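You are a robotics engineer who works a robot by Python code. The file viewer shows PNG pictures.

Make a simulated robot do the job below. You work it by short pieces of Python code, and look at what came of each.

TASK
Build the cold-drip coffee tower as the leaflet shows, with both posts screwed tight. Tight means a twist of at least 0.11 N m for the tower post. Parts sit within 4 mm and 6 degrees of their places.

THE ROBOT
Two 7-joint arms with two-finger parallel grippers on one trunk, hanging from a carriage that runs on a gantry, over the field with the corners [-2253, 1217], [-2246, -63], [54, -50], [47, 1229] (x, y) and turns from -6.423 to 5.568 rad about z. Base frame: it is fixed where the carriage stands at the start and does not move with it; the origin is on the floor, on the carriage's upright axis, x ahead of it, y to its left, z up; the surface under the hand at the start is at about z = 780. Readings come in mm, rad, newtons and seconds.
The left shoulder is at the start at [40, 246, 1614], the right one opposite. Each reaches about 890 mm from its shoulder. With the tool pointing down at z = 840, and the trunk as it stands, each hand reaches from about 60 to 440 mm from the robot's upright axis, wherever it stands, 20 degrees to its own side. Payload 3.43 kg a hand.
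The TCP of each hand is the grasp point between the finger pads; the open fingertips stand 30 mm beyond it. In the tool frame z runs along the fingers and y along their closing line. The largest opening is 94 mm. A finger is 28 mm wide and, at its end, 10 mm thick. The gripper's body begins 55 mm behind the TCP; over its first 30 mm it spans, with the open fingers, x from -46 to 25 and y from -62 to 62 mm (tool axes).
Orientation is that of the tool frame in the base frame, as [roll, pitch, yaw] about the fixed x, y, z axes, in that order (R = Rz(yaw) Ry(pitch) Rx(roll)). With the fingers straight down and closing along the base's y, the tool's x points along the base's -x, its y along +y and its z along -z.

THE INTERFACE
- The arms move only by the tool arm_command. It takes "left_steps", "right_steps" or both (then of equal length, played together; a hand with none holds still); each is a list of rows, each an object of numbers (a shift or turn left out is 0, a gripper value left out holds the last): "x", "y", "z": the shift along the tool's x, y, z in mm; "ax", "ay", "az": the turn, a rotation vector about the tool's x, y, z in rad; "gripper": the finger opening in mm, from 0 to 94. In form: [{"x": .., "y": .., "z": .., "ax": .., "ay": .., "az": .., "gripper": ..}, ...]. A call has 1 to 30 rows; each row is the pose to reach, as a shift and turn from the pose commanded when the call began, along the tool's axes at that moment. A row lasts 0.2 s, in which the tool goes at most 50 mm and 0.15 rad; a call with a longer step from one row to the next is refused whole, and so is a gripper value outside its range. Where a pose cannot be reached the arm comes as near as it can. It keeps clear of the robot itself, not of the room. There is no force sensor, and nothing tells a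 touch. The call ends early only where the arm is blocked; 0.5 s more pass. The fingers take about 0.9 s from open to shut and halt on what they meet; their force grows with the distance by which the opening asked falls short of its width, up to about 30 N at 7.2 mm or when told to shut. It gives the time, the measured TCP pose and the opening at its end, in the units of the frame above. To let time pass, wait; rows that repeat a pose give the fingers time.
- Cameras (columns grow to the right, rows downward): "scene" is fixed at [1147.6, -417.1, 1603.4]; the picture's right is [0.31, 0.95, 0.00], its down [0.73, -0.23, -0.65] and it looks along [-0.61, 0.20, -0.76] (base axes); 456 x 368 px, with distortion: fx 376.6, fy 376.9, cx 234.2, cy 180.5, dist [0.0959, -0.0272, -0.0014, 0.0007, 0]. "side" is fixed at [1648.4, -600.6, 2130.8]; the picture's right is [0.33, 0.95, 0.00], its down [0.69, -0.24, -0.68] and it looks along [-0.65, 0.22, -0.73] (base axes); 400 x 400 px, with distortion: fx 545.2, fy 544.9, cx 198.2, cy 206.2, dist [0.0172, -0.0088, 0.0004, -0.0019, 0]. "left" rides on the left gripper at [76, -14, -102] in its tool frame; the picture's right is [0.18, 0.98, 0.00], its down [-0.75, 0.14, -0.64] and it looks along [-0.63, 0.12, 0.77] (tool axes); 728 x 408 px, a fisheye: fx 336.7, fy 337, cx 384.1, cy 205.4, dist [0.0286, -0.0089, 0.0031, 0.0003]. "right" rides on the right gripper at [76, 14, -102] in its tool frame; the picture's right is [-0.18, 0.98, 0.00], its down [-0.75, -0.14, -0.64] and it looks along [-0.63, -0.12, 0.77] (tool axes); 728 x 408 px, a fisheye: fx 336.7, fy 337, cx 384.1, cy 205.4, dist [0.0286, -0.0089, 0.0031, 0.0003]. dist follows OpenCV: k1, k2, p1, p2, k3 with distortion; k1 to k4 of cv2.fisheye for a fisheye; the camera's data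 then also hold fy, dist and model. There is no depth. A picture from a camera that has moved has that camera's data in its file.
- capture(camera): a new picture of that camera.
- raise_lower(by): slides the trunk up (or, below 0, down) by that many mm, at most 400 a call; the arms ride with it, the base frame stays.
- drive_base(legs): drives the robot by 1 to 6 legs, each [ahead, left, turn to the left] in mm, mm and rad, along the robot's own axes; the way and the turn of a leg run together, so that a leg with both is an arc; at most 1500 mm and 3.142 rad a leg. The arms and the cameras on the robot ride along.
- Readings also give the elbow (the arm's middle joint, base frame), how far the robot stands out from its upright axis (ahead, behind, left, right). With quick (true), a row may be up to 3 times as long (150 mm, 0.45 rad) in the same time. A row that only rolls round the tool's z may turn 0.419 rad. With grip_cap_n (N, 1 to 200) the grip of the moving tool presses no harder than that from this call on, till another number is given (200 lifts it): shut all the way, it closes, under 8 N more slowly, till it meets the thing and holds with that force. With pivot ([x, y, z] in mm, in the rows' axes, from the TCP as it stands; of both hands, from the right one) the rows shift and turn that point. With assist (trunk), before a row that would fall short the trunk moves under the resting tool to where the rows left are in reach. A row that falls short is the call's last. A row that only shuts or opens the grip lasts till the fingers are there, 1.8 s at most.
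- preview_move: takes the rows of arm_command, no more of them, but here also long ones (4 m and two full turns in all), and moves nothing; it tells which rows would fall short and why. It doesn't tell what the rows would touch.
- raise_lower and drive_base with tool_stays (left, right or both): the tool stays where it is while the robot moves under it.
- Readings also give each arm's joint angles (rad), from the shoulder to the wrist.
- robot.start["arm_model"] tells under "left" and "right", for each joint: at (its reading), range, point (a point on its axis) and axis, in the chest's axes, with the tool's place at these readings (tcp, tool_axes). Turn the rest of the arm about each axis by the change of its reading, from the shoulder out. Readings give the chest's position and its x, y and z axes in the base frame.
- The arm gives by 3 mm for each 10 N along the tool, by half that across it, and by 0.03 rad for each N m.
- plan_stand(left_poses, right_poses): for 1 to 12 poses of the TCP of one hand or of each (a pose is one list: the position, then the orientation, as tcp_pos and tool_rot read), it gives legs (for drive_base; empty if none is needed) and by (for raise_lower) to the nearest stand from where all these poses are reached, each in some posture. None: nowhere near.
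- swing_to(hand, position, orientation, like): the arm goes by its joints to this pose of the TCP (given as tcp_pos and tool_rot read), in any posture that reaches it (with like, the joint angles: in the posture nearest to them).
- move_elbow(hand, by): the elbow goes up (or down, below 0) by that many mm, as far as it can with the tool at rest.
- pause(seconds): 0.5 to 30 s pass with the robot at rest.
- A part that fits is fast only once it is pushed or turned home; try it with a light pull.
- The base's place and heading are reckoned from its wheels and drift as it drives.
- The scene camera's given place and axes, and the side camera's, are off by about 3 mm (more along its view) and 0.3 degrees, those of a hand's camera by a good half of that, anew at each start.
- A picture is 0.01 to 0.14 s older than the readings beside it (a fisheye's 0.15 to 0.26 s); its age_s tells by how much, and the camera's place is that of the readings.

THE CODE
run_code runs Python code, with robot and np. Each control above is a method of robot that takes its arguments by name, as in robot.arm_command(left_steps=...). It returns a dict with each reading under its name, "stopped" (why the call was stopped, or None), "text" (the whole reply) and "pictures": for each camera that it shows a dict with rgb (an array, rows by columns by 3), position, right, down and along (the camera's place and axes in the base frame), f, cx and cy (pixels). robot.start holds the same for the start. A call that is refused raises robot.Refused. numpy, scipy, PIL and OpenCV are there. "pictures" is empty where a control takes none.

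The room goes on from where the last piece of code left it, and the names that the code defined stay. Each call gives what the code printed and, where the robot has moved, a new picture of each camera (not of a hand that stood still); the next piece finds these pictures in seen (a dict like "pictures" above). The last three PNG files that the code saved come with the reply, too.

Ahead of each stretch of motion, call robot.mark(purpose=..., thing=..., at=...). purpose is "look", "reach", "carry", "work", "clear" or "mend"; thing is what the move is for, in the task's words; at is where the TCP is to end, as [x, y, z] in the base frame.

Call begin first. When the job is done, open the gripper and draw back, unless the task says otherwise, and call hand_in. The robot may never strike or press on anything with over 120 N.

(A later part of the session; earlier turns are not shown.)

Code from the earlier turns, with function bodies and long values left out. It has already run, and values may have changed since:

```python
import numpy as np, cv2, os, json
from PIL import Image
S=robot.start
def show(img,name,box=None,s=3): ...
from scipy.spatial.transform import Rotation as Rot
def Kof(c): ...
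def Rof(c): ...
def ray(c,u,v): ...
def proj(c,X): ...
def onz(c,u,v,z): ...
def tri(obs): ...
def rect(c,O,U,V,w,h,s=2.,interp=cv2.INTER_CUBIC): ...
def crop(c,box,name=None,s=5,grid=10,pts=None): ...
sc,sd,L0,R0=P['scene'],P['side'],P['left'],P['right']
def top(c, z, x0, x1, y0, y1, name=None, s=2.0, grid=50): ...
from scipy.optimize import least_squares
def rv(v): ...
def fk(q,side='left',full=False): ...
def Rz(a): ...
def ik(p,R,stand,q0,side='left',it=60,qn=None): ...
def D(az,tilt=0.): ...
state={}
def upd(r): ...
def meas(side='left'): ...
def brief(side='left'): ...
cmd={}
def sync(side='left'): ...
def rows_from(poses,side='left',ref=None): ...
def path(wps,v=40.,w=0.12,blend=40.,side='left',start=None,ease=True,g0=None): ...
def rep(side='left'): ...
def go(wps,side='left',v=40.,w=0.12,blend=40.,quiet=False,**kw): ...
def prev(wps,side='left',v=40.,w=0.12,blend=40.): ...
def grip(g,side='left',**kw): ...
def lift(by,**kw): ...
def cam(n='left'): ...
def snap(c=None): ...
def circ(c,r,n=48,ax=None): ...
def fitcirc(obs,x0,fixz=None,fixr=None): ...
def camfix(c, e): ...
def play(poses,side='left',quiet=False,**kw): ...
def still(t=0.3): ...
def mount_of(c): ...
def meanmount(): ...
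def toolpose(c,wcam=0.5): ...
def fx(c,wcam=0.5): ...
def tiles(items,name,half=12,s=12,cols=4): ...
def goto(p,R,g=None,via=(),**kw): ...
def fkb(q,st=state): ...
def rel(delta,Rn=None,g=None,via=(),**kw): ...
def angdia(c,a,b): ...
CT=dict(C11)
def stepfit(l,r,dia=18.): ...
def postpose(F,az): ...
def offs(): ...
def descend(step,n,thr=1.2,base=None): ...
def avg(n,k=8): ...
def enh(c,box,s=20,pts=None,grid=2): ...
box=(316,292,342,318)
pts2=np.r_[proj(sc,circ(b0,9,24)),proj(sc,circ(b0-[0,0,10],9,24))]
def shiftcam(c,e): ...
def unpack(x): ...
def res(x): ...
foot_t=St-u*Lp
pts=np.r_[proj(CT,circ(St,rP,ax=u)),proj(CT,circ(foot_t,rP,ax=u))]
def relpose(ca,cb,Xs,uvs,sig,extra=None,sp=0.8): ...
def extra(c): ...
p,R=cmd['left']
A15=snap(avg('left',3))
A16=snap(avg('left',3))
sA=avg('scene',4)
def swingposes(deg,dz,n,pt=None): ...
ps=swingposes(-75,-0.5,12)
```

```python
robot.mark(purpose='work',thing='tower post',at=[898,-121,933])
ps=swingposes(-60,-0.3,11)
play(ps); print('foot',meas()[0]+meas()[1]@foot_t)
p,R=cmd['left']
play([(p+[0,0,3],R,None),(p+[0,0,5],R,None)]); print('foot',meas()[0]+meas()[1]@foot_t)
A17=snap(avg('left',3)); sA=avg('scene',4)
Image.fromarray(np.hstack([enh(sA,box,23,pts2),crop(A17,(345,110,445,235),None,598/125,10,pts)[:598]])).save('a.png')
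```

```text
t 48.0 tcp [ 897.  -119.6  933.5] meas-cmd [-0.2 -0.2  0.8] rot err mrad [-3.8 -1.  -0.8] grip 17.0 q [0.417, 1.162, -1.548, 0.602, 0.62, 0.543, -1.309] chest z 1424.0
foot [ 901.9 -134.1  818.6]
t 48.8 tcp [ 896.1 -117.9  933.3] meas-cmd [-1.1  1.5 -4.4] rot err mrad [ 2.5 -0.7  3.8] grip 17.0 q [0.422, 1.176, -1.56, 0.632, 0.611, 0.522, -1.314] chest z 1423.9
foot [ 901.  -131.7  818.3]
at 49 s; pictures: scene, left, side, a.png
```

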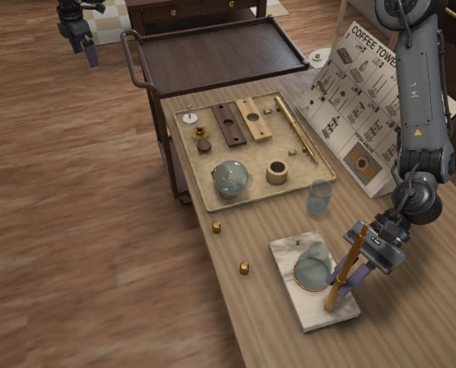

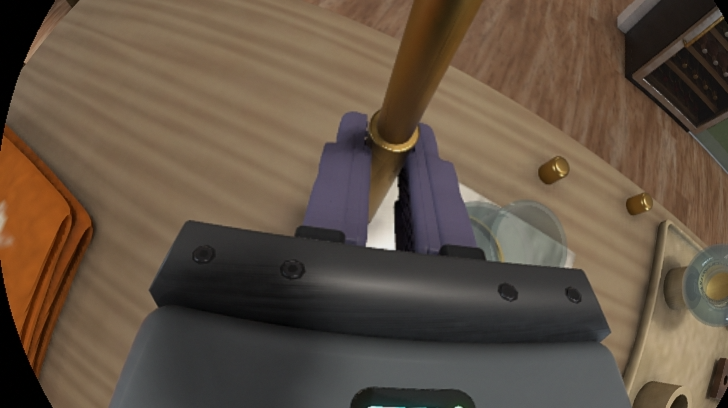

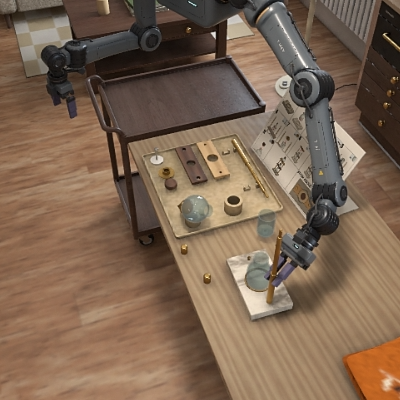

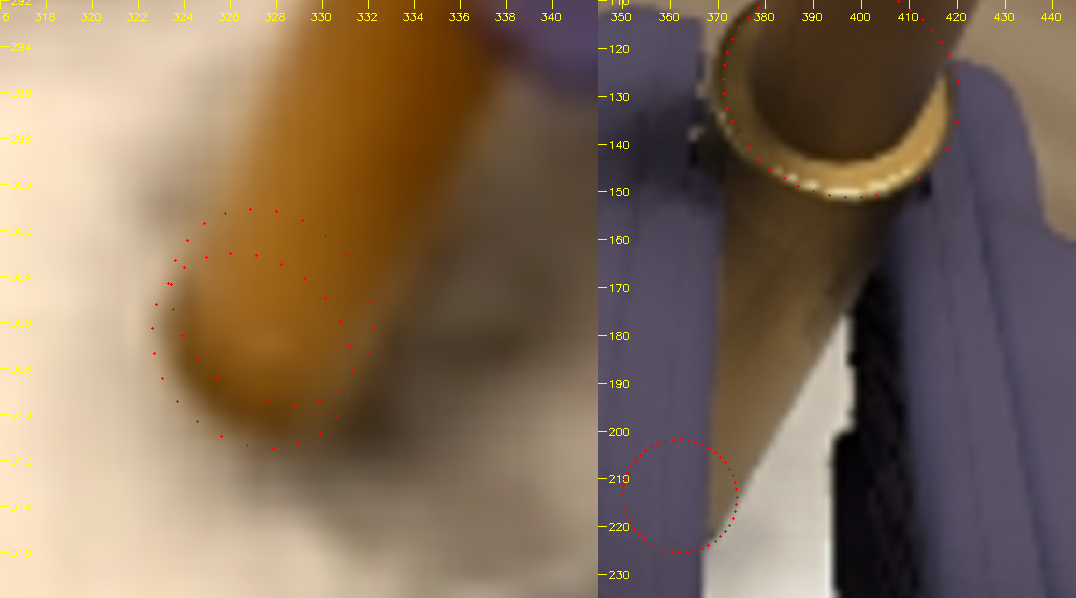

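```python
p,R=cmd['left']
robot.mark(purpose='clear',thing='tower post',at=[884,-85,945])
play([(p+[0,0,-3.3],R,None)],quiet=True)
p,R=cmd['left']
back=-R[:,2]*[1,1,0]; back/=np.linalg.norm(back)
play([(p,R,45),(p,R,45),(p+back*8+[0,0,2],R,45),(p+back*25+[0,0,8],R,45),(p+back*38+[0,0,14],R,45)])
A18=still(0.4); sA=avg('scene',4)
crop(sA,(300,190,400,330),'a.png',8,10)
```

```text
t 52.4 tcp [886.1 -82.4 946.1] meas-cmd [ 1.9  1.3 -2.3] rot err mrad [2.1 0.4 2.2] grip 45.3 q [0.344, 1.285, -1.564, 0.77, 0.689, 0.475, -1.295] chest z 1423.9
at 52 s; pictures: scene, left, side, a.png
```

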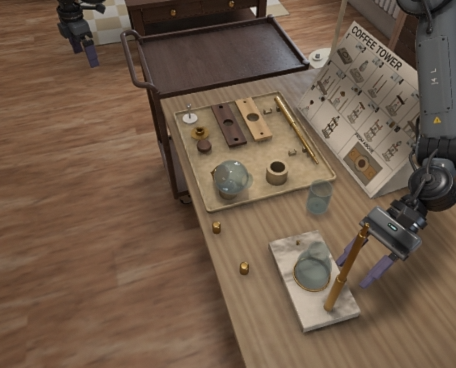

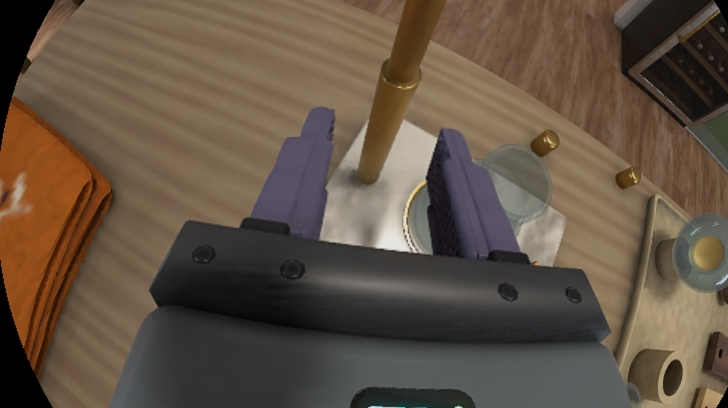

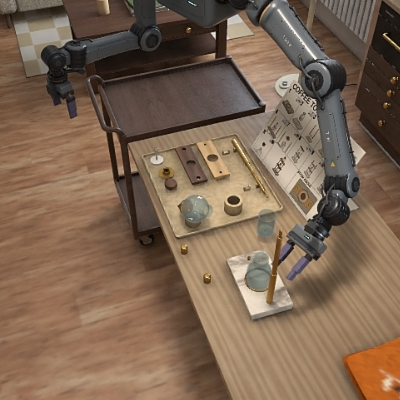

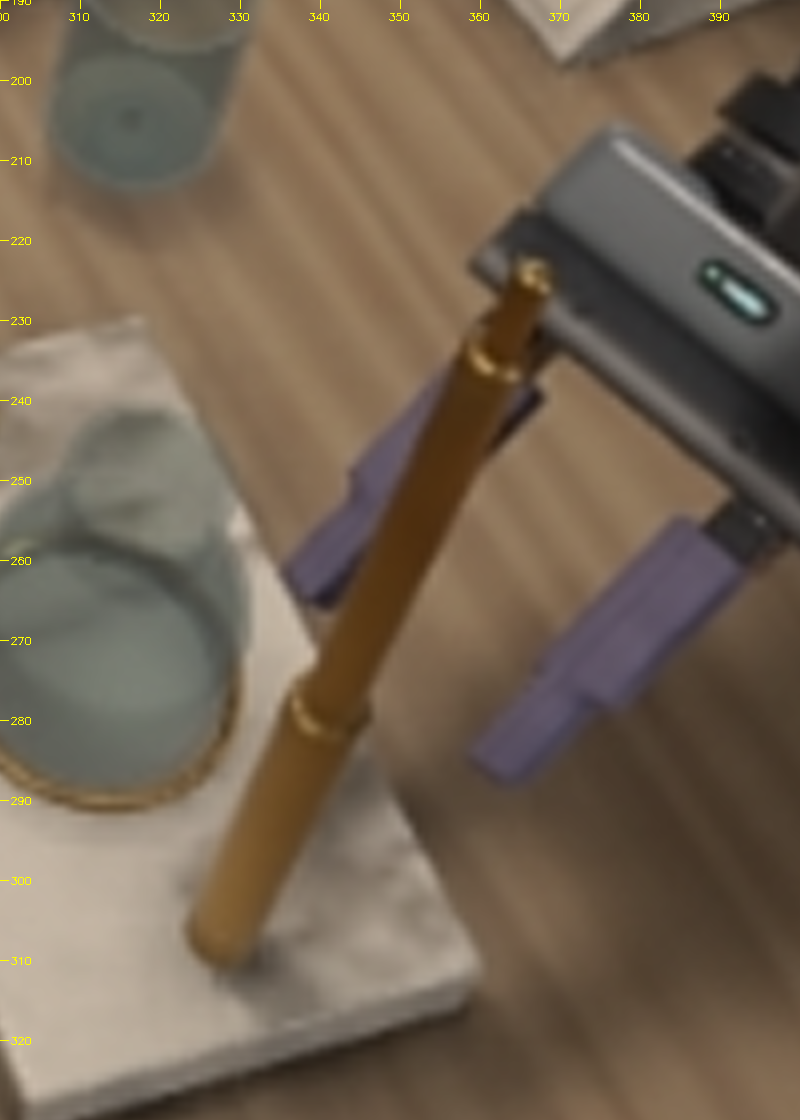

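```python
def onvert(c,u_,v_,xy):
    o,d=ray(c,u_,v_); t=((np.array(xy)-o[:2])@d[:2])/(d[:2]@d[:2]); X=o+t*d; return X
for uv in [(366.8,224.3),(362.2,233.7),(341.2,278),(327.5,306.7)]: print(onvert(sA,*uv,(905.2,-132.8)))
robot.mark(purpose='reach',thing='tower post',at=[902,-133,1100])
lift(110)
wps=[([886,-86,1120],D(-50,35),36),([898,-120,1175],D(-5,5),36),([902,-133,1172],D(20,0),36)]
prev(wps)
```

```text
[ 906.3 -131.9 1127. ]
[ 906.2 -131.9 1100.9]
[ 906.2 -132.   949.3]
[ 905.7 -132.4  814.9]
stopped None []
t 54.3 tcp [ 885.8  -82.  1056.2] meas-cmd [ 1.6  1.7 -2.2] rot err mrad [2.1 0.4 0.2] grip 45.3 q [0.363, 1.279, -1.604, 0.759, 0.71, 0.466, -1.274] chest z 1532.9
18 every row is in reach
at 54 s; pictures: scene, right, left, side
```

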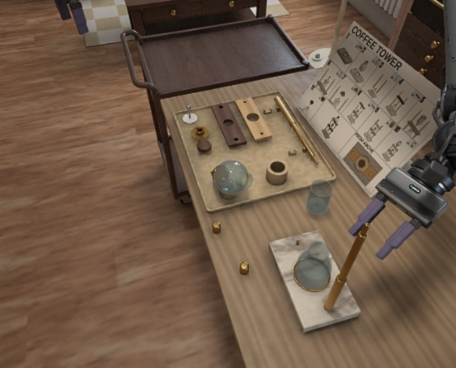

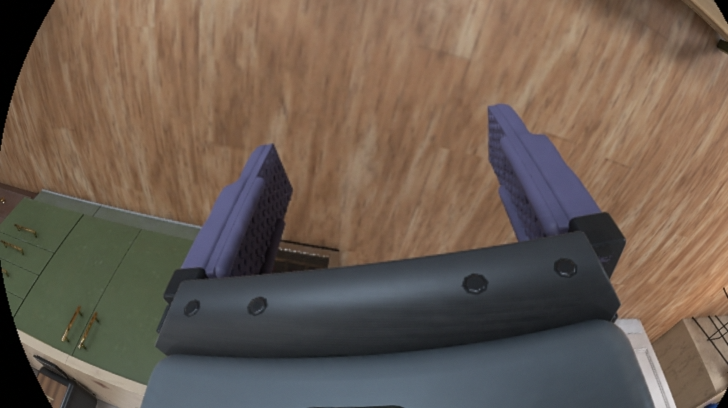

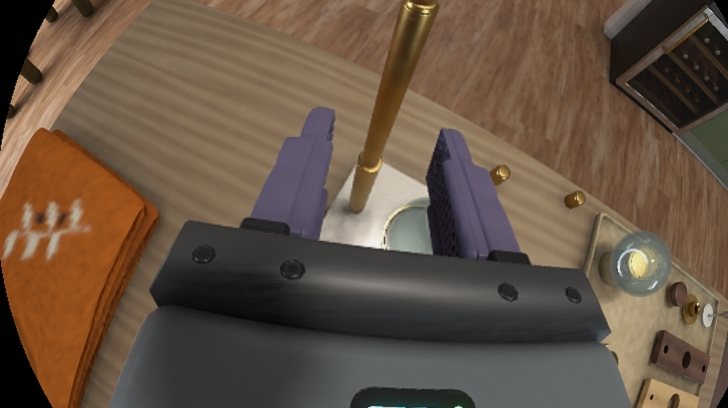

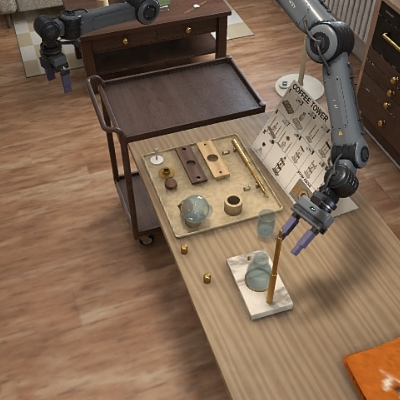

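```python
def boxpts(x0,x1,y0,y1,z0,z1,d=4.):
    g=[np.linspace(a,b,max(2,int(np.ceil((b-a)/d))+1)) for a,b in((x0,x1),(y0,y1),(z0,z1))]
    X=np.stack(np.meshgrid(*g,indexing='ij'),-1).reshape(-1,3)
    m=(np.isclose(X,[x0,y0,z0])|np.isclose(X,[x1,y1,z1])).any(1); return X[m]
def handpts(g):
    h=g/2; P_={}
    P_['fing']=np.r_[boxpts(-14,14,h,h+11,5,30,3),boxpts(-14,14,-h-11,-h,5,30,3),boxpts(-14,14,h,h+17,-45,5,3),boxpts(-14,14,-h-17,-h,-45,5,3)]
    P_['body']=np.r_[boxpts(-25,25,-max(48,h+17),max(48,h+17),-70,-45 if 0 else -55),boxpts(-46,25,-22,22,-100,-55),boxpts(-30,30,-50,50,-115,-70)]
    P_['wrist']=np.concatenate([circ([0,0,z],45,40) for z in range(-115,-230,-6)])
    P_['cam']=np.r_[boxpts(60,104,-34,5,-132,-88),boxpts(30,70,-20,5,-135,-110)]
    return P_
def cyl(x,y,z0,z1,r): 
    def f(X):
        dr=np.hypot(X[:,0]-x,X[:,1]-y)-r; dz=np.maximum(z0-X[:,2],X[:,2]-z1)
        return np.where((dr>0)&(dz>0),np.hypot(dr,dz),np.maximum(dr,dz))
    return f
def clear(poses,obst,g0=None,skip=(),sub=3):
    g=g0 if g0 is not None else state['left_gripper_width']; best={}; pp,RR=cmd['left']
    for i,(p,R,gg) in enumerate(poses):
        gs=[g] if gg is None or abs(gg-g)<1 else [g,gg]
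        for a in np.arange(1,sub+1)/sub:
            pa=pp+(p-pp)*a; Ra=RR@rv(Rot.from_matrix(RR.T@R).as_rotvec()*a)
            for g_ in gs:
                for k,X in HP(round(g_)).items():
                    W=pa+X@Ra.T
                    for n,f in obst.items():
                        if (k,n) in skip: continue
                        d=f(W).min()
                        if d<best.get((k,n),(1e9,))[0]: best[(k,n)]=(round(float(d),1),i)
        pp,RR=p,R
        if gg is not None: g=gg
    print({k:v for k,v in sorted(best.items(),key=lambda t:t[1][0])[:6]})
import functools
HP=functools.lru_cache(None)(handpts)
OB={'postF':cyl(902.5,-133,805,1128,7),'carafe':cyl(822,-132,805,917,24),'carbody':cyl(822,-132,805,880,36)}
wps=[([884,-80,1135],D(-55,35),36),([888,-95,1180],D(-25,10),36),([902,-133,1172],D(20,0),36)]
ps=path(wps,blend=25); clear(ps,OB); print(robot.preview_move(left_steps=rows_from(ps))['text'])
```

```text
{('fing', 'postF'): (12.8, 6), ('body', 'postF'): (71.8, 1), ('cam', 'postF'): (85.8, 0), ('fing', 'carafe'): (116.7, 0), ('wrist', 'postF'): (118.4, 0), ('fing', 'carbody'): (152.3, 0)}
every row is in reach
at 54 s; pictures: scene, side
```

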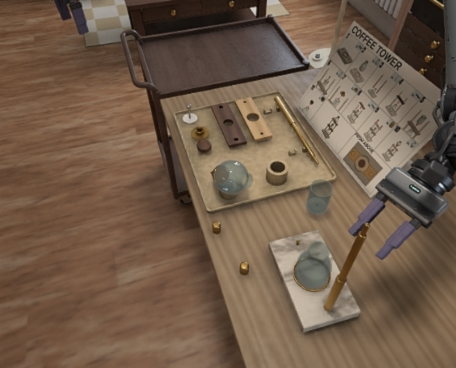

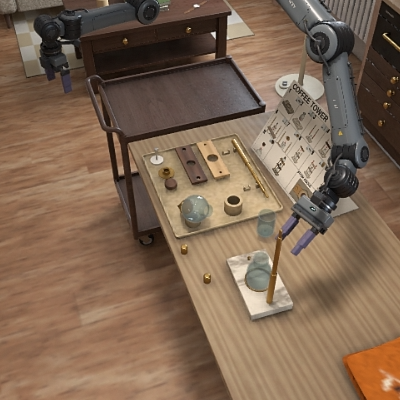

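```python
wps=[([884,-80,1135],D(-55,35),36),([888,-95,1180],D(-25,10),36),([902,-133,1172],D(15,0),36),([902,-133,1140],D(20,0),36)]
ps=path(wps,blend=20); clear(ps,OB)
r=play(ps); print([l for l in r['text'].split('\n') if 'allow' in l])
T1=still(0.5); crop(T1,(320,60,460,240),'a.png',6,10)
```

```text
{('fing', 'postF'): (10.4, 16), ('body', 'postF'): (67.0, 17), ('cam', 'postF'): (85.8, 0), ('fing', 'carafe'): (116.7, 0), ('wrist', 'postF'): (118.4, 0), ('fing', 'carbody'): (152.4, 0)}
t 58.7 tcp [ 903.7 -131.4 1137.6] meas-cmd [ 1.7  1.6 -2.4] rot err mrad [-1.2  4.9 -0.1] grip 36.2 q [1.339, 0.89, -2.304, 0.276, -1.047, 0.799, -0.408] chest z 1532.6
["left joints allow a turn about the tool's z of: [2.793, -3.316]"]
at 59 s; pictures: scene, left, side, a.png
```

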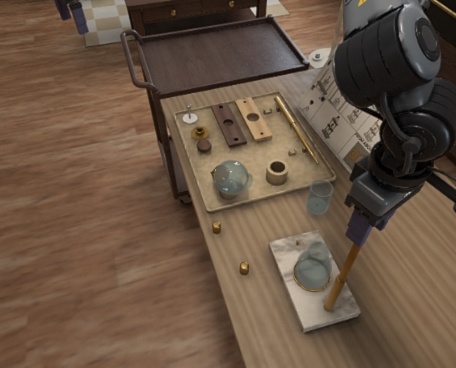

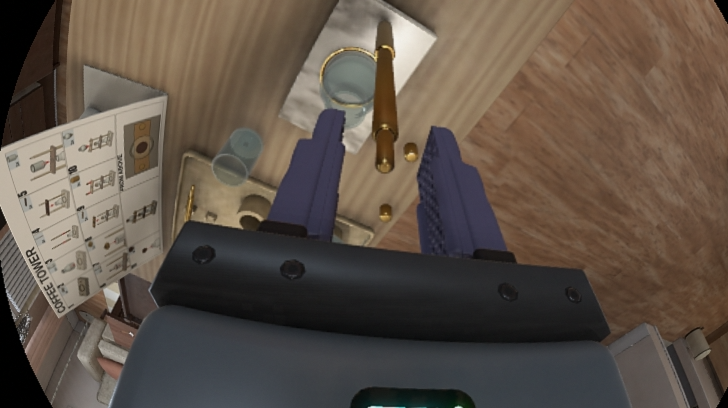

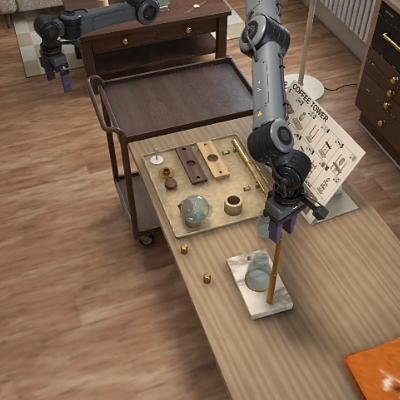

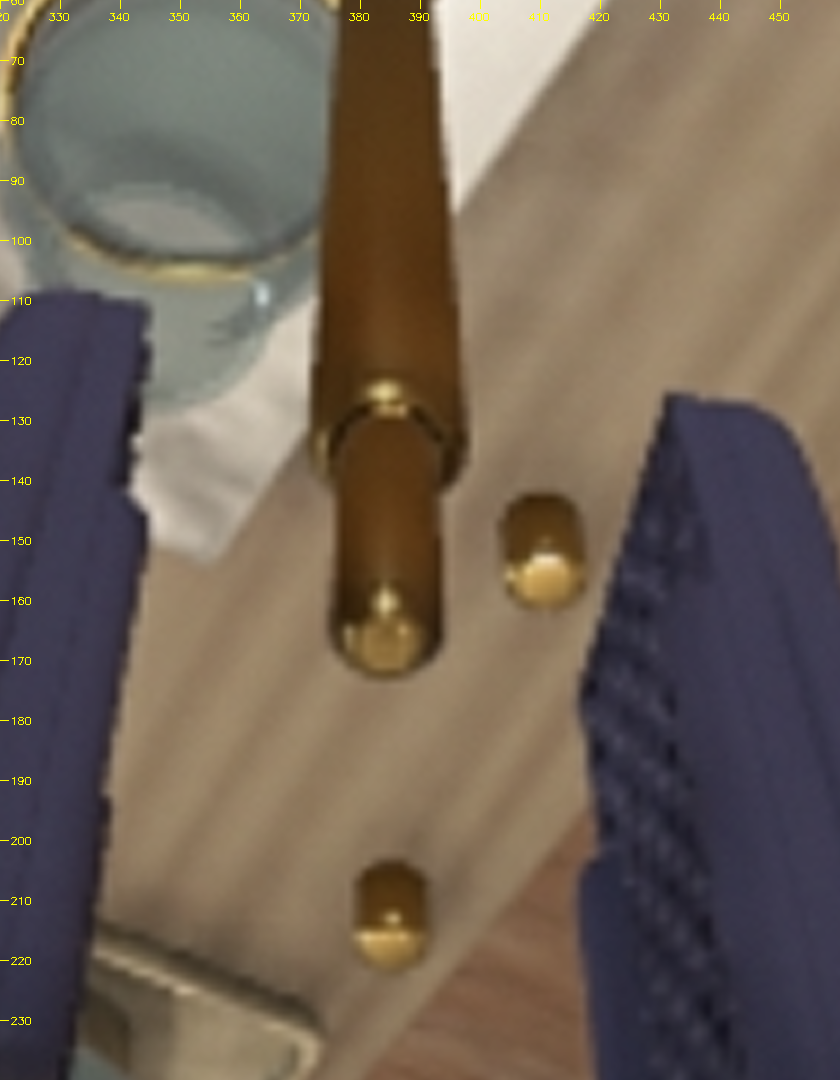

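```python
lift(-80,tool_stays='left'); sync()
def rollposes(rad,side='left',dz=0.,step=0.41,g=None):
    p,R=cmd[side]; n=int(np.ceil(abs(rad)/step+0.9)); wt=np.ones(n); wt[0]=wt[-1]=0.55 if n>2 else 1
    f=np.cumsum(wt)/wt.sum()
    return [(p+[0,0,dz*a],R@rv([0,0,rad*a]),g) for a in f]
print(robot.preview_move(left_steps=rows_from(rollposes(-3.1)))['text'])
try: print(robot.preview_move(left_steps=rows_from(rollposes(-3.1,dz=1)))['text'])
except Exception as e: print(e)
```

```text
stopped None []
t 60.5 tcp [ 903.8 -131.2 1137.7] meas-cmd [ 1.8  1.8 -2.3] rot err mrad [-0.8  4.  -2.1] grip 36.2 q [1.499, 0.902, -2.211, 0.215, -1.344, 0.667, -0.672] chest z 1455.9
every row is in reach
every row is in reach
at 61 s; pictures: scene, right, side
```

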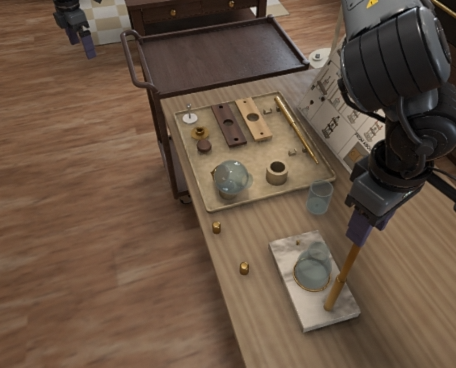

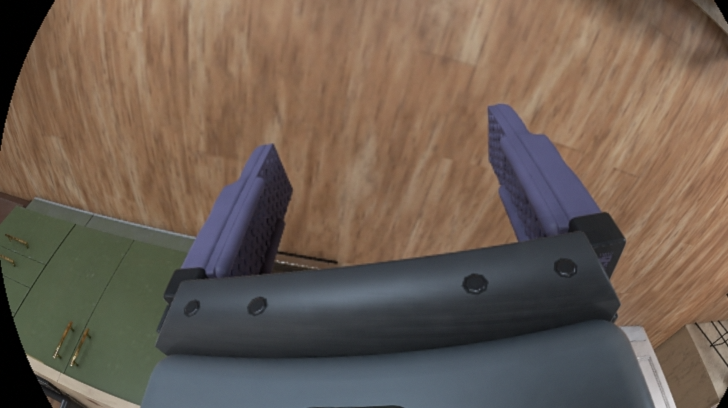

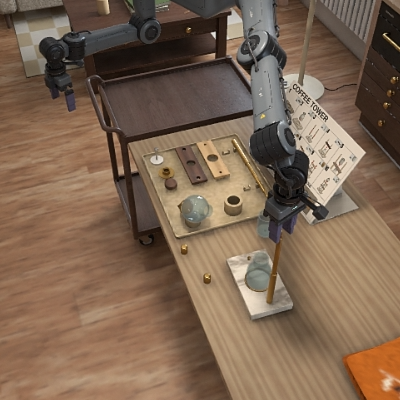

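```python
p,R=cmd['left']
def seq(back,fwd,dz):
    out=[(p,R@rv([0,0,-back*a]),None) for a in np.linspace(0,1,6)[1:]]
    out+=[(p+[0,0,dz*a],R@rv([0,0,-back]),None) for a in (0.5,1)]
    out+=[(p+[0,0,dz],R@rv([0,0,-back+fwd*a]),None) for a in np.linspace(0,1,12)[1:]]
    return out
def rows_unwrap(poses):
    return rows_from(poses)
print(robot.preview_move(left_steps=rows_from(seq(3.1,5.6,-38)))['text'])
t1=fx(T1,0.3); print(t1['P'])
for z in (1124,1127,1130): print(z,onz(t1,384.4,165.8,z),onz(t1,384.8,135.3,z-26))
print('dia tip',angdia(t1,(375,165),(394,165))*np.linalg.norm(onz(t1,384.4,165.8,1127)-t1['position']),'thin',angdia(t1,(371.5,135),(398,135))*np.linalg.norm(onz(t1,384.8,135.3,1101)-t1['position']))
```

```text
every row is in reach
[ 903.4 -131.4 1137.7]
1124 [ 903.3 -132.2 1124. ] [ 903.5 -132.3 1098. ]
1127 [ 905.  -131.2 1127. ] [ 904.9 -131.4 1101. ]
1130 [ 906.7 -130.1 1130. ] [ 906.3 -130.6 1104. ]
dia tip 7.615466422638196 thin 12.30964740961543
at 61 s; pictures: scene, side
```

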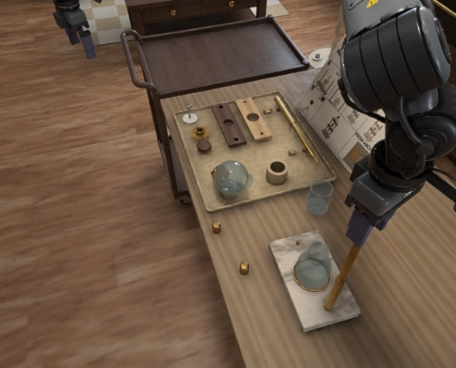

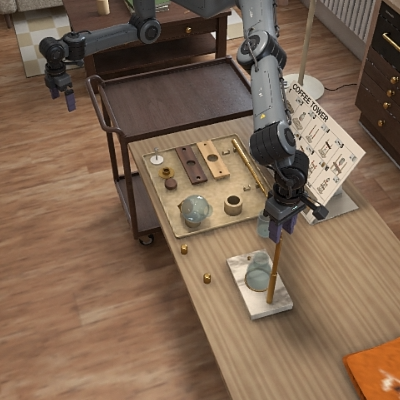

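```python
def roll(rad,dz=0.,g=None,step=0.41,side='left',quiet=False,**kw):
    p,R=cmd[side]; n=int(np.ceil(abs(rad)/step+0.9)); wt=np.ones(n)
    if n>2: wt[0]=wt[-1]=0.55
    f=np.cumsum(wt)/wt.sum()
    rows=[dict(az=float(rad*a),**({'z':float(-dz*a)} if dz else {}),**({'gripper':float(g)} if g is not None else {})) for a in f]
    r=upd(robot.arm_command(**{side+'_steps':rows},**kw))
    cmd[side]=(p+R[:,2]*(-dz),R@rv([0,0,rad]))
    extra=[l for l in r['text'].split('\n') if l.split(':')[0] not in S]
    if not quiet: rep(side)
    print('   ',r['stopped'],extra)
    if r['stopped'] or any('short' in e for e in extra): raise RuntimeError('roll fell short')
    return r
try:
    roll(-3.1,dz=-36)
except robot.Refused as e:
    print('refused',e)
    roll(-3.1); rel([0,0,-36],v=20)
T2=still(0.5); crop(T2,(320,100,460,260),'a.png',6,10)
```

```text
refused row 1 steps farther than a row can; nothing moved
t 63.0 tcp [ 903.1 -131.7 1136.3] meas-cmd [-0.7 -0.5 -1.4] rot err mrad [ 0.2 -7.3  1.2] grip 36.2 q [1.553, 0.986, -2.101, 0.363, -1.344, 0.501, 2.463] chest z 1455.5
    None ["left joints allow a turn about the tool's z of: [5.76, -0.524]"]
t 64.1 tcp [ 902.6 -132.4 1101.5] meas-cmd [-1.2 -1.2 -0.2] rot err mrad [-1.4 -8.9 -0.8] grip 36.2 q [1.45, 0.946, -2.159, 0.321, -1.234, 0.614, 2.529] chest z 1455.8
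at 64 s; pictures: scene, left, side, a.png
```

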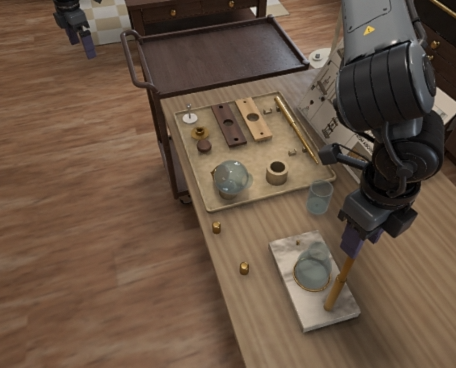

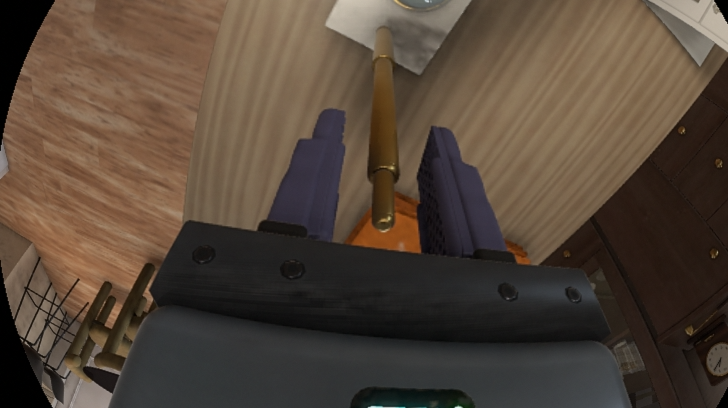

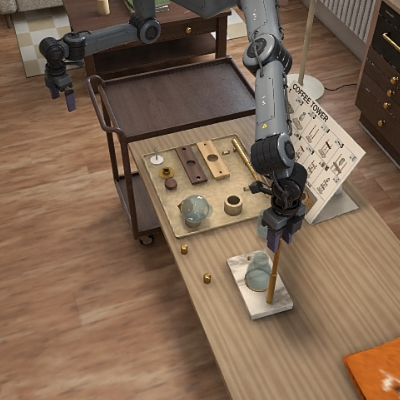

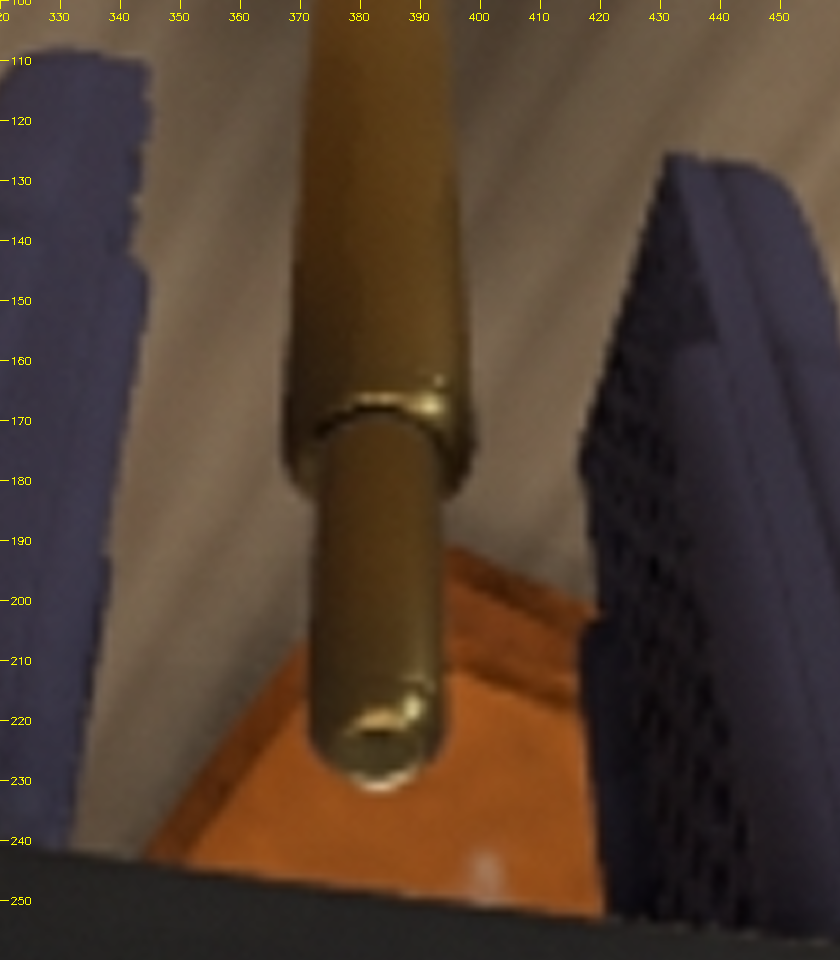

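```python
for w in (0,0.3,1):
    t1=fx(T1,w); t2=fx(T2,w)
    a,e=tri([(t1,384.4,166.8),(t2,383,226.3)]); b,e2=tri([(t1,384.8,135.3),(t2,383.2,176.5)])
    print(w,'top',a,e,'shoulder',b,e2,'TCP',t2['P'],'top in tool',t2['R'].T@(a-t2['P']),'shoulder in tool',t2['R'].T@(b-t2['P']))
print('tool z',t2['R'][:,2]*1000, meas()[1][:,2]*1000)
print('dia',angdia(t2,(367,176),(399.3,176))*np.linalg.norm(b-t2['position']),angdia(t2,(371.3,222),(394.7,222))*np.linalg.norm(a-t2['position']))
# where a post on the tool's axis would show
print(proj(CT,np.array([[0,0,-25],[0,0,0],[0,0,152],[0,0,285]])))
```

```text
0 top [ 902.9 -132.3 1123.8] [0.2, 0.2] shoulder [ 902.8 -132.5 1096.1] [0.3, 0.3] TCP [ 902.6 -132.4 1101.5] top in tool [ -0.4  -0.1 -22.3] shoulder in tool [-0.1 -0.1  5.4]
0.3 top [ 902.7 -132.2 1123.9] [0.3, 0.3] shoulder [ 902.5 -132.5 1096.2] [0.3, 0.3] TCP [ 902.5 -132.2 1101.4] top in tool [ -0.3  -0.1 -22.5] shoulder in tool [ 0.1 -0.2  5.2]
1 top [ 902.1 -132.  1124.2] [0.4, 0.4] shoulder [ 901.9 -132.3 1096.5] [0.5, 0.5] TCP [ 902.1 -131.7 1101.2] top in tool [  0.2  -0.4 -23. ] shoulder in tool [ 0.4 -0.5  4.7]
tool z [    0.4    -3.3 -1000. ] [    4.9    -2.2 -1000. ]
dia 12.549017136624926 7.62116636964936
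[[382.7 231.2]
 [382.9 184.7]
 [383.4  66.7]
 [383.5  33.6]]
at 64 s; pictures: none, as the robot has not moved
```

```python
robot.mark(purpose='work',thing='tower post',at=[902.6,-132.4,1100])
grip(0,grip_cap_n=20)
rel([0,0,-1.5])
roll(5.6)
T3=still(0.4); sA=avg('scene',3)
Image.fromarray(np.hstack([crop(T2,(340,10,430,250),None,4,10),crop(T3,(340,10,430,250),None,4,10)])).save('a.png')
```

```text
t 65.7 tcp [ 902.4 -132.8 1101.5] meas-cmd [-1.4 -1.6 -0.2] rot err mrad [ 1.7 -1.6 -0.8] grip 12.7 q [1.45, 0.932, -2.213, 0.311, -1.22, 0.667, 2.548] chest z 1455.8
t 66.1 tcp [ 902.6 -132.7 1101.5] meas-cmd [-1.2 -1.5  1.3] rot err mrad [ 1.1  0.3 -0.8] grip 12.7 q [1.45, 0.932, -2.213, 0.311, -1.218, 0.668, 2.548] chest z 1455.8
t 69.5 tcp [ 902.3 -130.6 1098.7] meas-cmd [-1.5  0.6 -1.5] rot err mrad [ 0.6 -4.3  1. ] grip 12.7 q [1.641, 1.019, -2.47, 0.602, -1.04, 0.686, -2.819] chest z 1452.3
    None ["left joints allow a turn about the tool's z of: [0.175, -6.109]"]
at 69 s; pictures: scene, left, side, a.png
```

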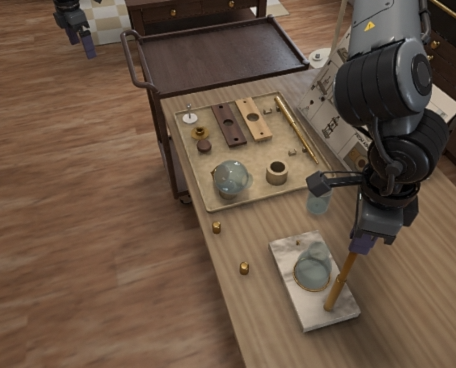

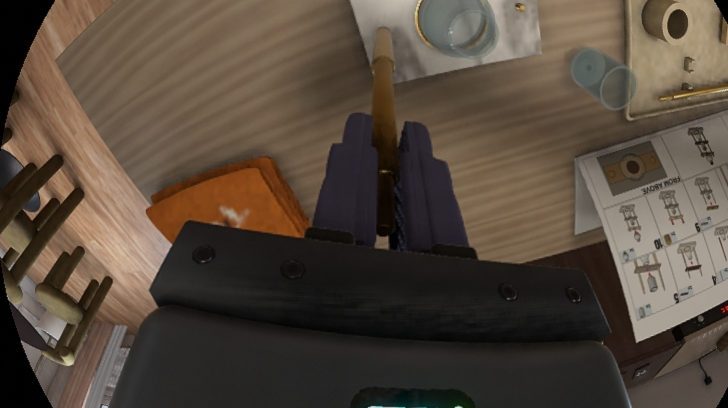

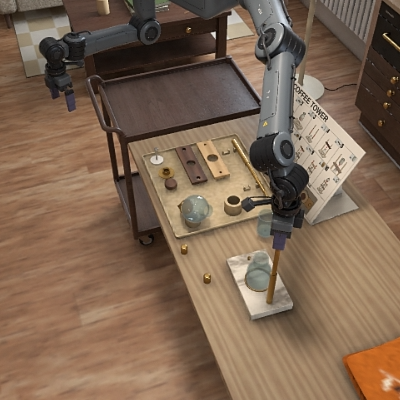

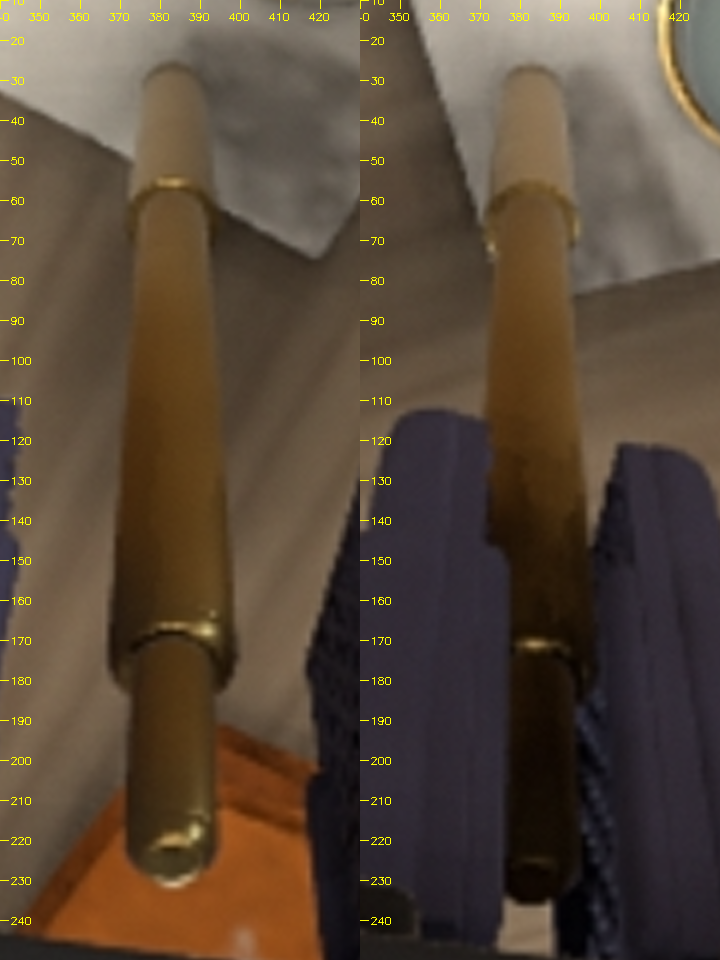

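```python
grip(30,grip_cap_n=200)
T4=still(0.3)
roll(-5.6)
T5=still(0.5)
Image.fromarray(np.hstack([crop(T4,(355,150,415,250),None,10,5),crop(T5,(355,150,415,250),None,10,5)])).save('a.png')
print(fx(T4,0.3)['P'],fx(T5,0.3)['P'])
```

```text
t 70.2 tcp [ 903.1 -132.  1099. ] meas-cmd [-0.7 -0.8 -1.2] rot err mrad [ 1.7 -2.6 -0. ] grip 29.6 q [1.634, 1.014, -2.475, 0.592, -1.037, 0.696, -2.819] chest z 1452.2
t 73.7 tcp [ 903.4 -130.6 1101.4] meas-cmd [-0.4  0.6  1.2] rot err mrad [ 2.3 -3.5  2.2] grip 29.6 q [1.429, 0.911, -2.222, 0.267, -1.22, 0.695, 2.541] chest z 1455.9
    None ["left joints allow a turn about the tool's z of: [5.76, -0.349]"]
[ 903.1 -131.8 1099.7] [ 903.9 -130.5 1101.4]
at 74 s; pictures: scene, left, side, a.png
```

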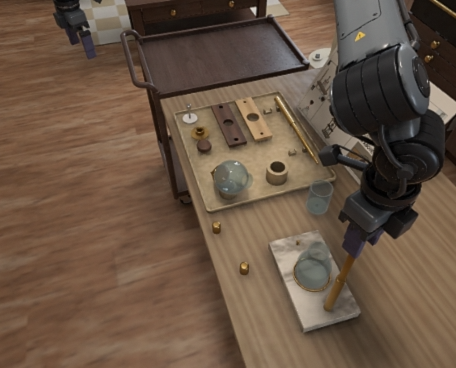

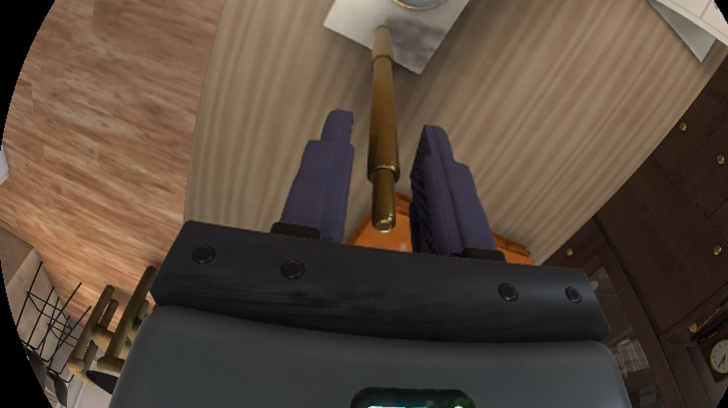

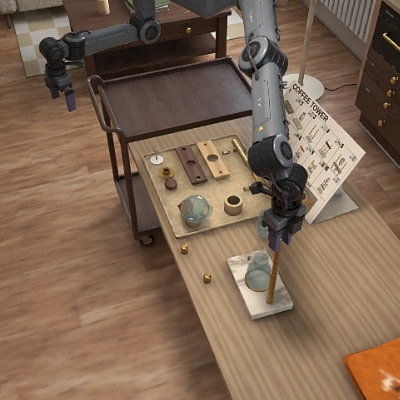

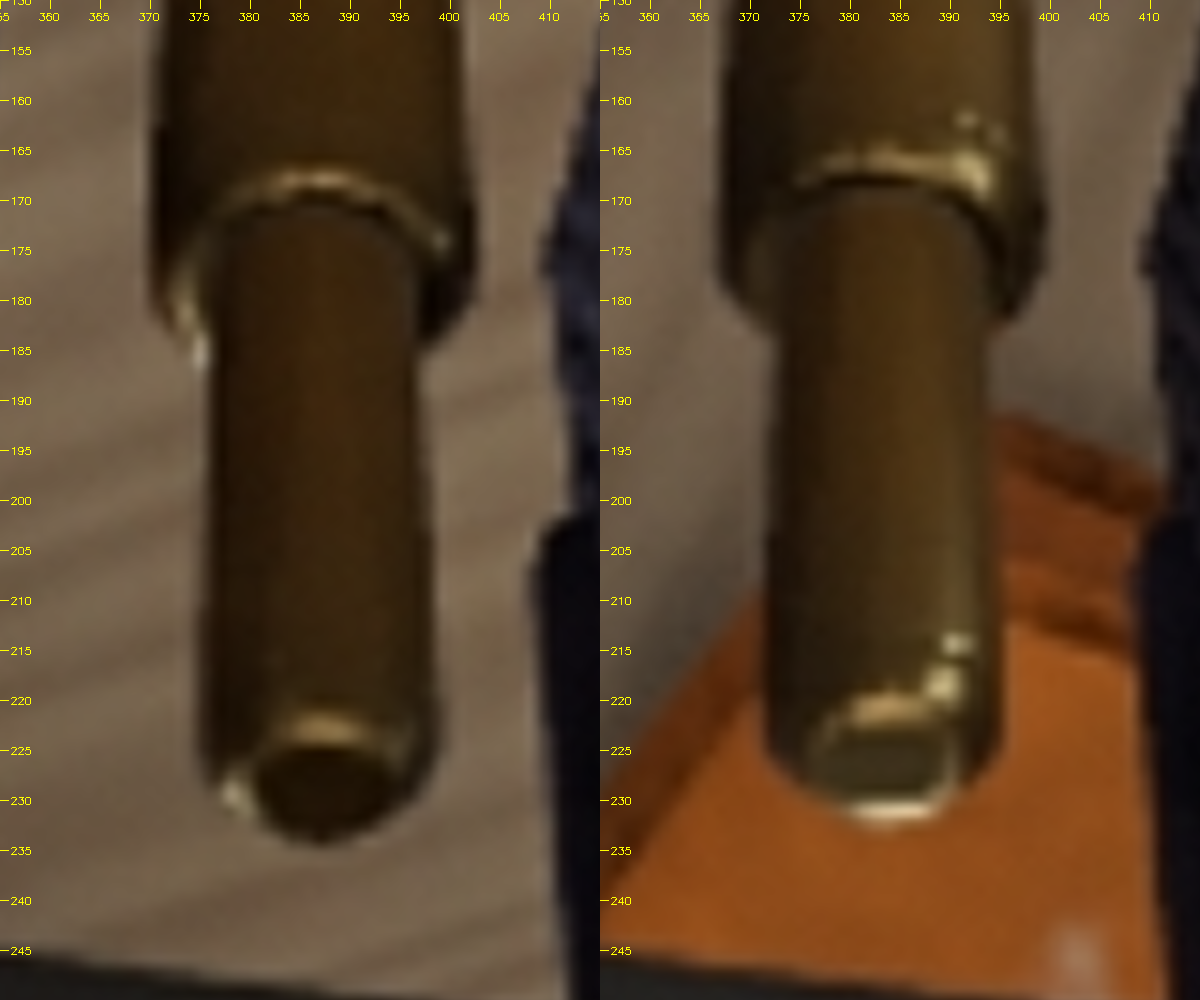

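```python
fs=sorted(f for f in os.listdir('pics') if f.endswith('scene.png')); print(fs[-14:])
print(open('now.json').read()); print(open('pics/'+fs[-1].replace('.png','.json')).read()[:600])
def ld(f): return np.array(Image.open('pics/'+f).convert('RGB'))
ims=[ld(f) for f in fs[-9:]]
Image.fromarray(np.hstack([crop(im,(320,225,375,315),None,3,0) for im in ims])).save('a.png')
```

```text
['108_scene.png', '109_scene.png', '110_scene.png', '113_scene.png', '115_scene.png', '118_scene.png', '122_scene.png', '124_scene.png', '129_scene.png', '134_scene.png', '135_scene.png', '136_scene.png', '137_scene.png', '142_scene.png']
{"scene": "pics/142_scene", "right": "pics/142_right", "left": "pics/142_left", "side": "pics/142_side"}
{"position": [1147.6, -417.1, 1603.4], "right": [0.3063, 0.9519, 0.0], "down": [0.727, -0.234, -0.6455], "along": [-0.6145, 0.1977, -0.7637], "f": 376.6, "cx": 234.2, "cy": 180.5, "fy": 376.9, "dist": [0.0959, -0.0272, -0.0014, 0.0007, 0], "model": "radial", "age_s": 0.056}
at 74 s; pictures: a.png
```

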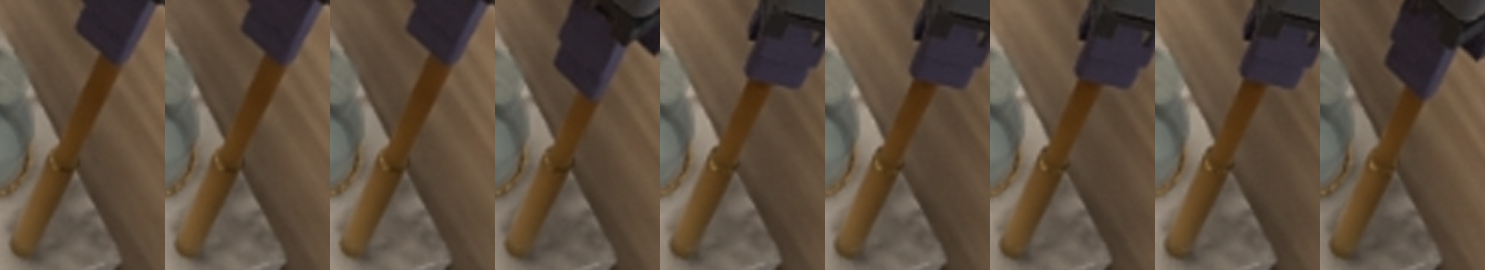

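```python
def subshift(a,b,box):
    x0,y0,x1,y1=box; A=cv2.GaussianBlur(a.astype(np.float32),(0,0),0.6); B=cv2.GaussianBlur(b.astype(np.float32),(0,0),0.6)
    X,Y=np.meshgrid(np.arange(x0,x1,dtype=np.float32),np.arange(y0,y1,dtype=np.float32)); T=A[y0:y1,x0:x1]
    from scipy.ndimage import map_coordinates as mc
    def f(x):
        W=np.stack([mc(B[...,k],[Y+x[1],X+x[0]],order=3) for k in range(3)],-1); return (W*x[2]+x[3]-T).ravel()
    s=least_squares(f,[0.01,0.01,1,0],diff_step=None,x_scale=[1,1,0.1,10]); return np.round(s.x[:2],2).tolist()
ref129=ld('129_scene.png'); now=avg('scene',4)['rgb']
print('step',subshift(ref129,now,(336,274,346,284)),'foot',subshift(ref129,now,(322,302,334,314)),'corner',subshift(ref129,now,(350,303,364,320)),'corner2',subshift(ref129,now,(296,322,312,336)),'stud',subshift(ref129,now,(292,237,303,248)))
print('px per mm down at step',(proj(sc,[905,-132.8,948])-proj(sc,[905,-132.8,949])).round(3).tolist())
Image.fromarray(np.hstack([crop(ref129,(318,268,352,316),None,18,5),crop(now,(318,268,352,316),None,18,5)])).save('a.png')
print('hand view bg',subshift(T2['rgb'],T5['rgb'],(405,55,435,85)),'step',subshift(T2['rgb'],T5['rgb'],(370,50,396,70)),'foot',subshift(T2['rgb'],T5['rgb'],(372,20,396,38)),'top',subshift(T2['rgb'],T5['rgb'],(370,214,397,236)))
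```

```text
step [0.02, -0.02] foot [-0.01, 0.04] corner [0.01, 0.01] corner2 [-0.0, 0.04] stud [0.01, 0.01]
px per mm down at step [-0.114, 0.245]
hand view bg [-0.11, -0.45] step [-0.5, -0.89] foot [-0.1, -0.44] top [0.34, 0.75]
at 74 s; pictures: a.png
```

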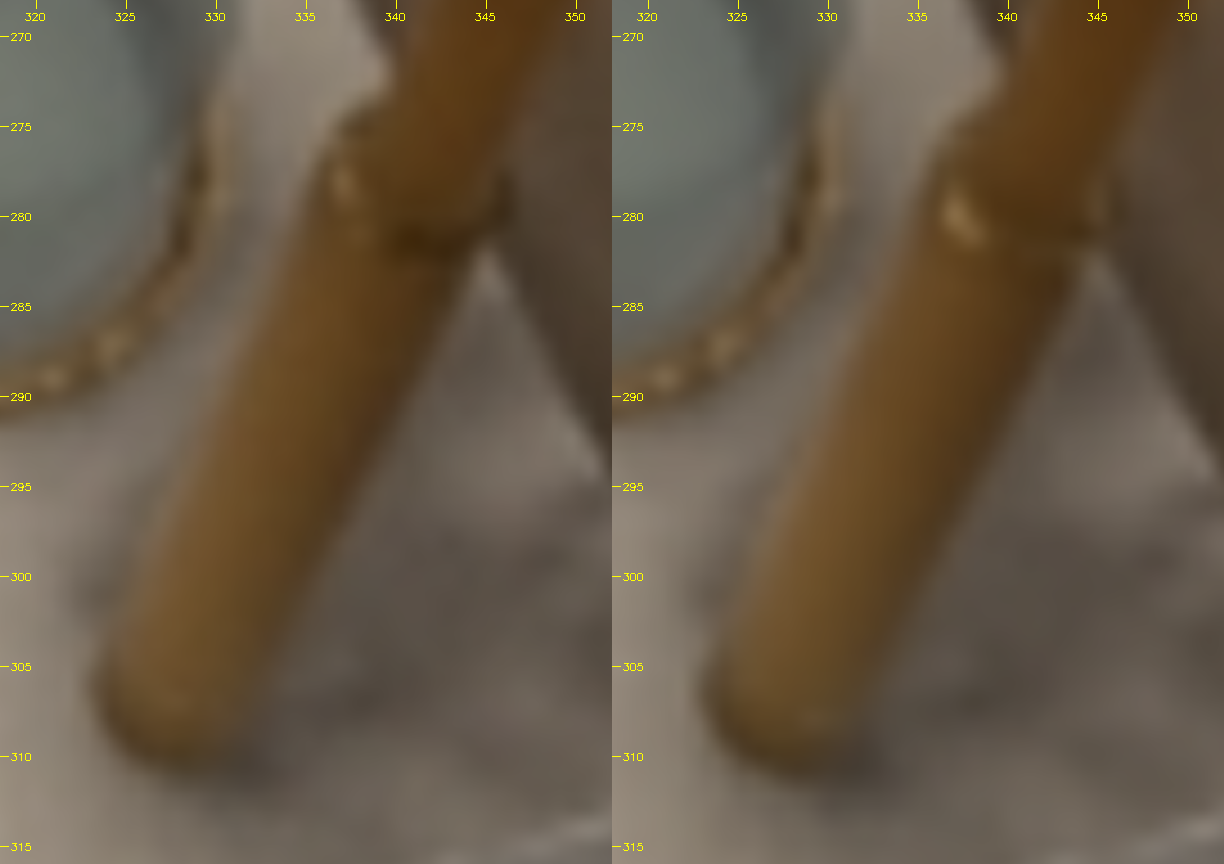

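```python
from scipy.ndimage import map_coordinates as mc
def subshift(a,b,box):
    x0,y0,x1,y1=box; m=8
    A=cv2.GaussianBlur(a.astype(np.float64),(0,0),0.6); B=cv2.GaussianBlur(b.astype(np.float64),(0,0),0.6)[max(0,y0-m):y1+m,max(0,x0-m):x1+m]
    X,Y=np.meshgrid(np.arange(x0,x1)-max(0,x0-m)+0.,np.arange(y0,y1)-max(0,y0-m)+0.); T=A[y0:y1,x0:x1]
    def f(x):
        W=np.stack([mc(B[...,k],[Y+x[1],X+x[0]],order=3,mode='nearest') for k in range(3)],-1); return (W*x[2]+x[3]-T).ravel()
    s=least_squares(f,[0.1,0.1,1,0],x_scale=[1,1,0.1,10]); return np.round(s.x[:2],2).tolist()
def prog(ref,now):
    print('step',subshift(ref,now,(334,271,342,279)),subshift(ref,now,(336,274,346,284)),'foot',subshift(ref,now,(322,304,334,314)),'corner',subshift(ref,now,(350,303,364,320)),'corner2',subshift(ref,now,(296,322,312,336)),'stud',subshift(ref,now,(292,237,303,248)))
prog(ref129,now)
print('hand view bg',subshift(T2['rgb'],T5['rgb'],(405,55,435,85)),'step',subshift(T2['rgb'],T5['rgb'],(370,50,396,70)),'foot',subshift(T2['rgb'],T5['rgb'],(372,20,396,38)),'top',subshift(T2['rgb'],T5['rgb'],(370,214,397,236)))
```

```text
step [-0.14, 0.36] [-0.19, 0.14] foot [-0.11, 0.19] corner [0.07, -0.02] corner2 [-0.01, 0.07] stud [0.05, -0.0]
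hand view bg [-0.37, -0.64] step [-1.11, -1.69] foot [-0.82, -0.93] top [0.49, 0.82]
at 74 s; pictures: none, as the robot has not moved
```

```python
def _roll_rows(rad,z=0.,step=0.41):
    n=int(np.ceil(abs(rad)/step+0.9)); wt=np.ones(n)
    if n>2: wt[0]=wt[-1]=0.55
    return [dict(az=float(rad*a),z=float(z)) for a in np.cumsum(wt)/wt.sum()]
def _run(rows,rad,dz,**kw):
    p,R=cmd['left']; r=upd(robot.arm_command(left_steps=rows,**kw)); cmd['left']=(p+R[:,2]*dz,R@rv([0,0,rad]))
    extra=[l for l in r['text'].split('\n') if l.split(':')[0] not in S and 'allow' not in l]
    if r['stopped'] or extra: print('NOTE',r['stopped'],extra)
    if r['stopped'] or any('short' in e for e in extra): raise RuntimeError('short')
def lag():
    p,R=meas(); return Rot.from_matrix(R@cmd['left'][1].T).as_rotvec()[2]*1000
def stroke(rad=5.6,cap=20):
    _run([dict(gripper=0.)]+_roll_rows(rad),rad,0,grip_cap_n=cap); rep(); return lag()
def rewind(rad=5.6,dz=1.2,g=24):
    _run([dict(gripper=float(g))]+_roll_rows(-rad)+([dict(az=-rad,z=dz)] if dz else []),-rad,dz,grip_cap_n=200)
for i in range(2):
    l=stroke()
    if l>4.5: print('lag',l); break
    rewind(); now=avg('scene',3)['rgb']; prog(ref129,now)
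```

```text
t 78.1 tcp [ 902.4 -132.1 1098.9] meas-cmd [-1.4 -0.9 -1.3] rot err mrad [ 3.1 -2.3 -1. ] grip 12.6 q [1.635, 1.016, -2.477, 0.593, -1.035, 0.696, -2.817] chest z 1452.5
step [-0.14, 0.29] [-0.2, 0.29] foot [-0.24, 0.24] corner [0.07, -0.06] corner2 [-0.03, 0.02] stud [0.02, -0.0]
t 87.0 tcp [ 903.9 -132.6 1097.6] meas-cmd [ 0.1 -1.4 -1.4] rot err mrad [ 2.5 -3.2 -3. ] grip 12.5 q [1.635, 1.014, -2.485, 0.595, -1.026, 0.702, -2.812] chest z 1452.4
step [-0.07, 0.49] [-0.38, 0.55] foot [-0.45, 0.25] corner [0.07, -0.05] corner2 [0.0, 0.08] stud [0.06, -0.02]
at 91 s; pictures: scene, left, side
```

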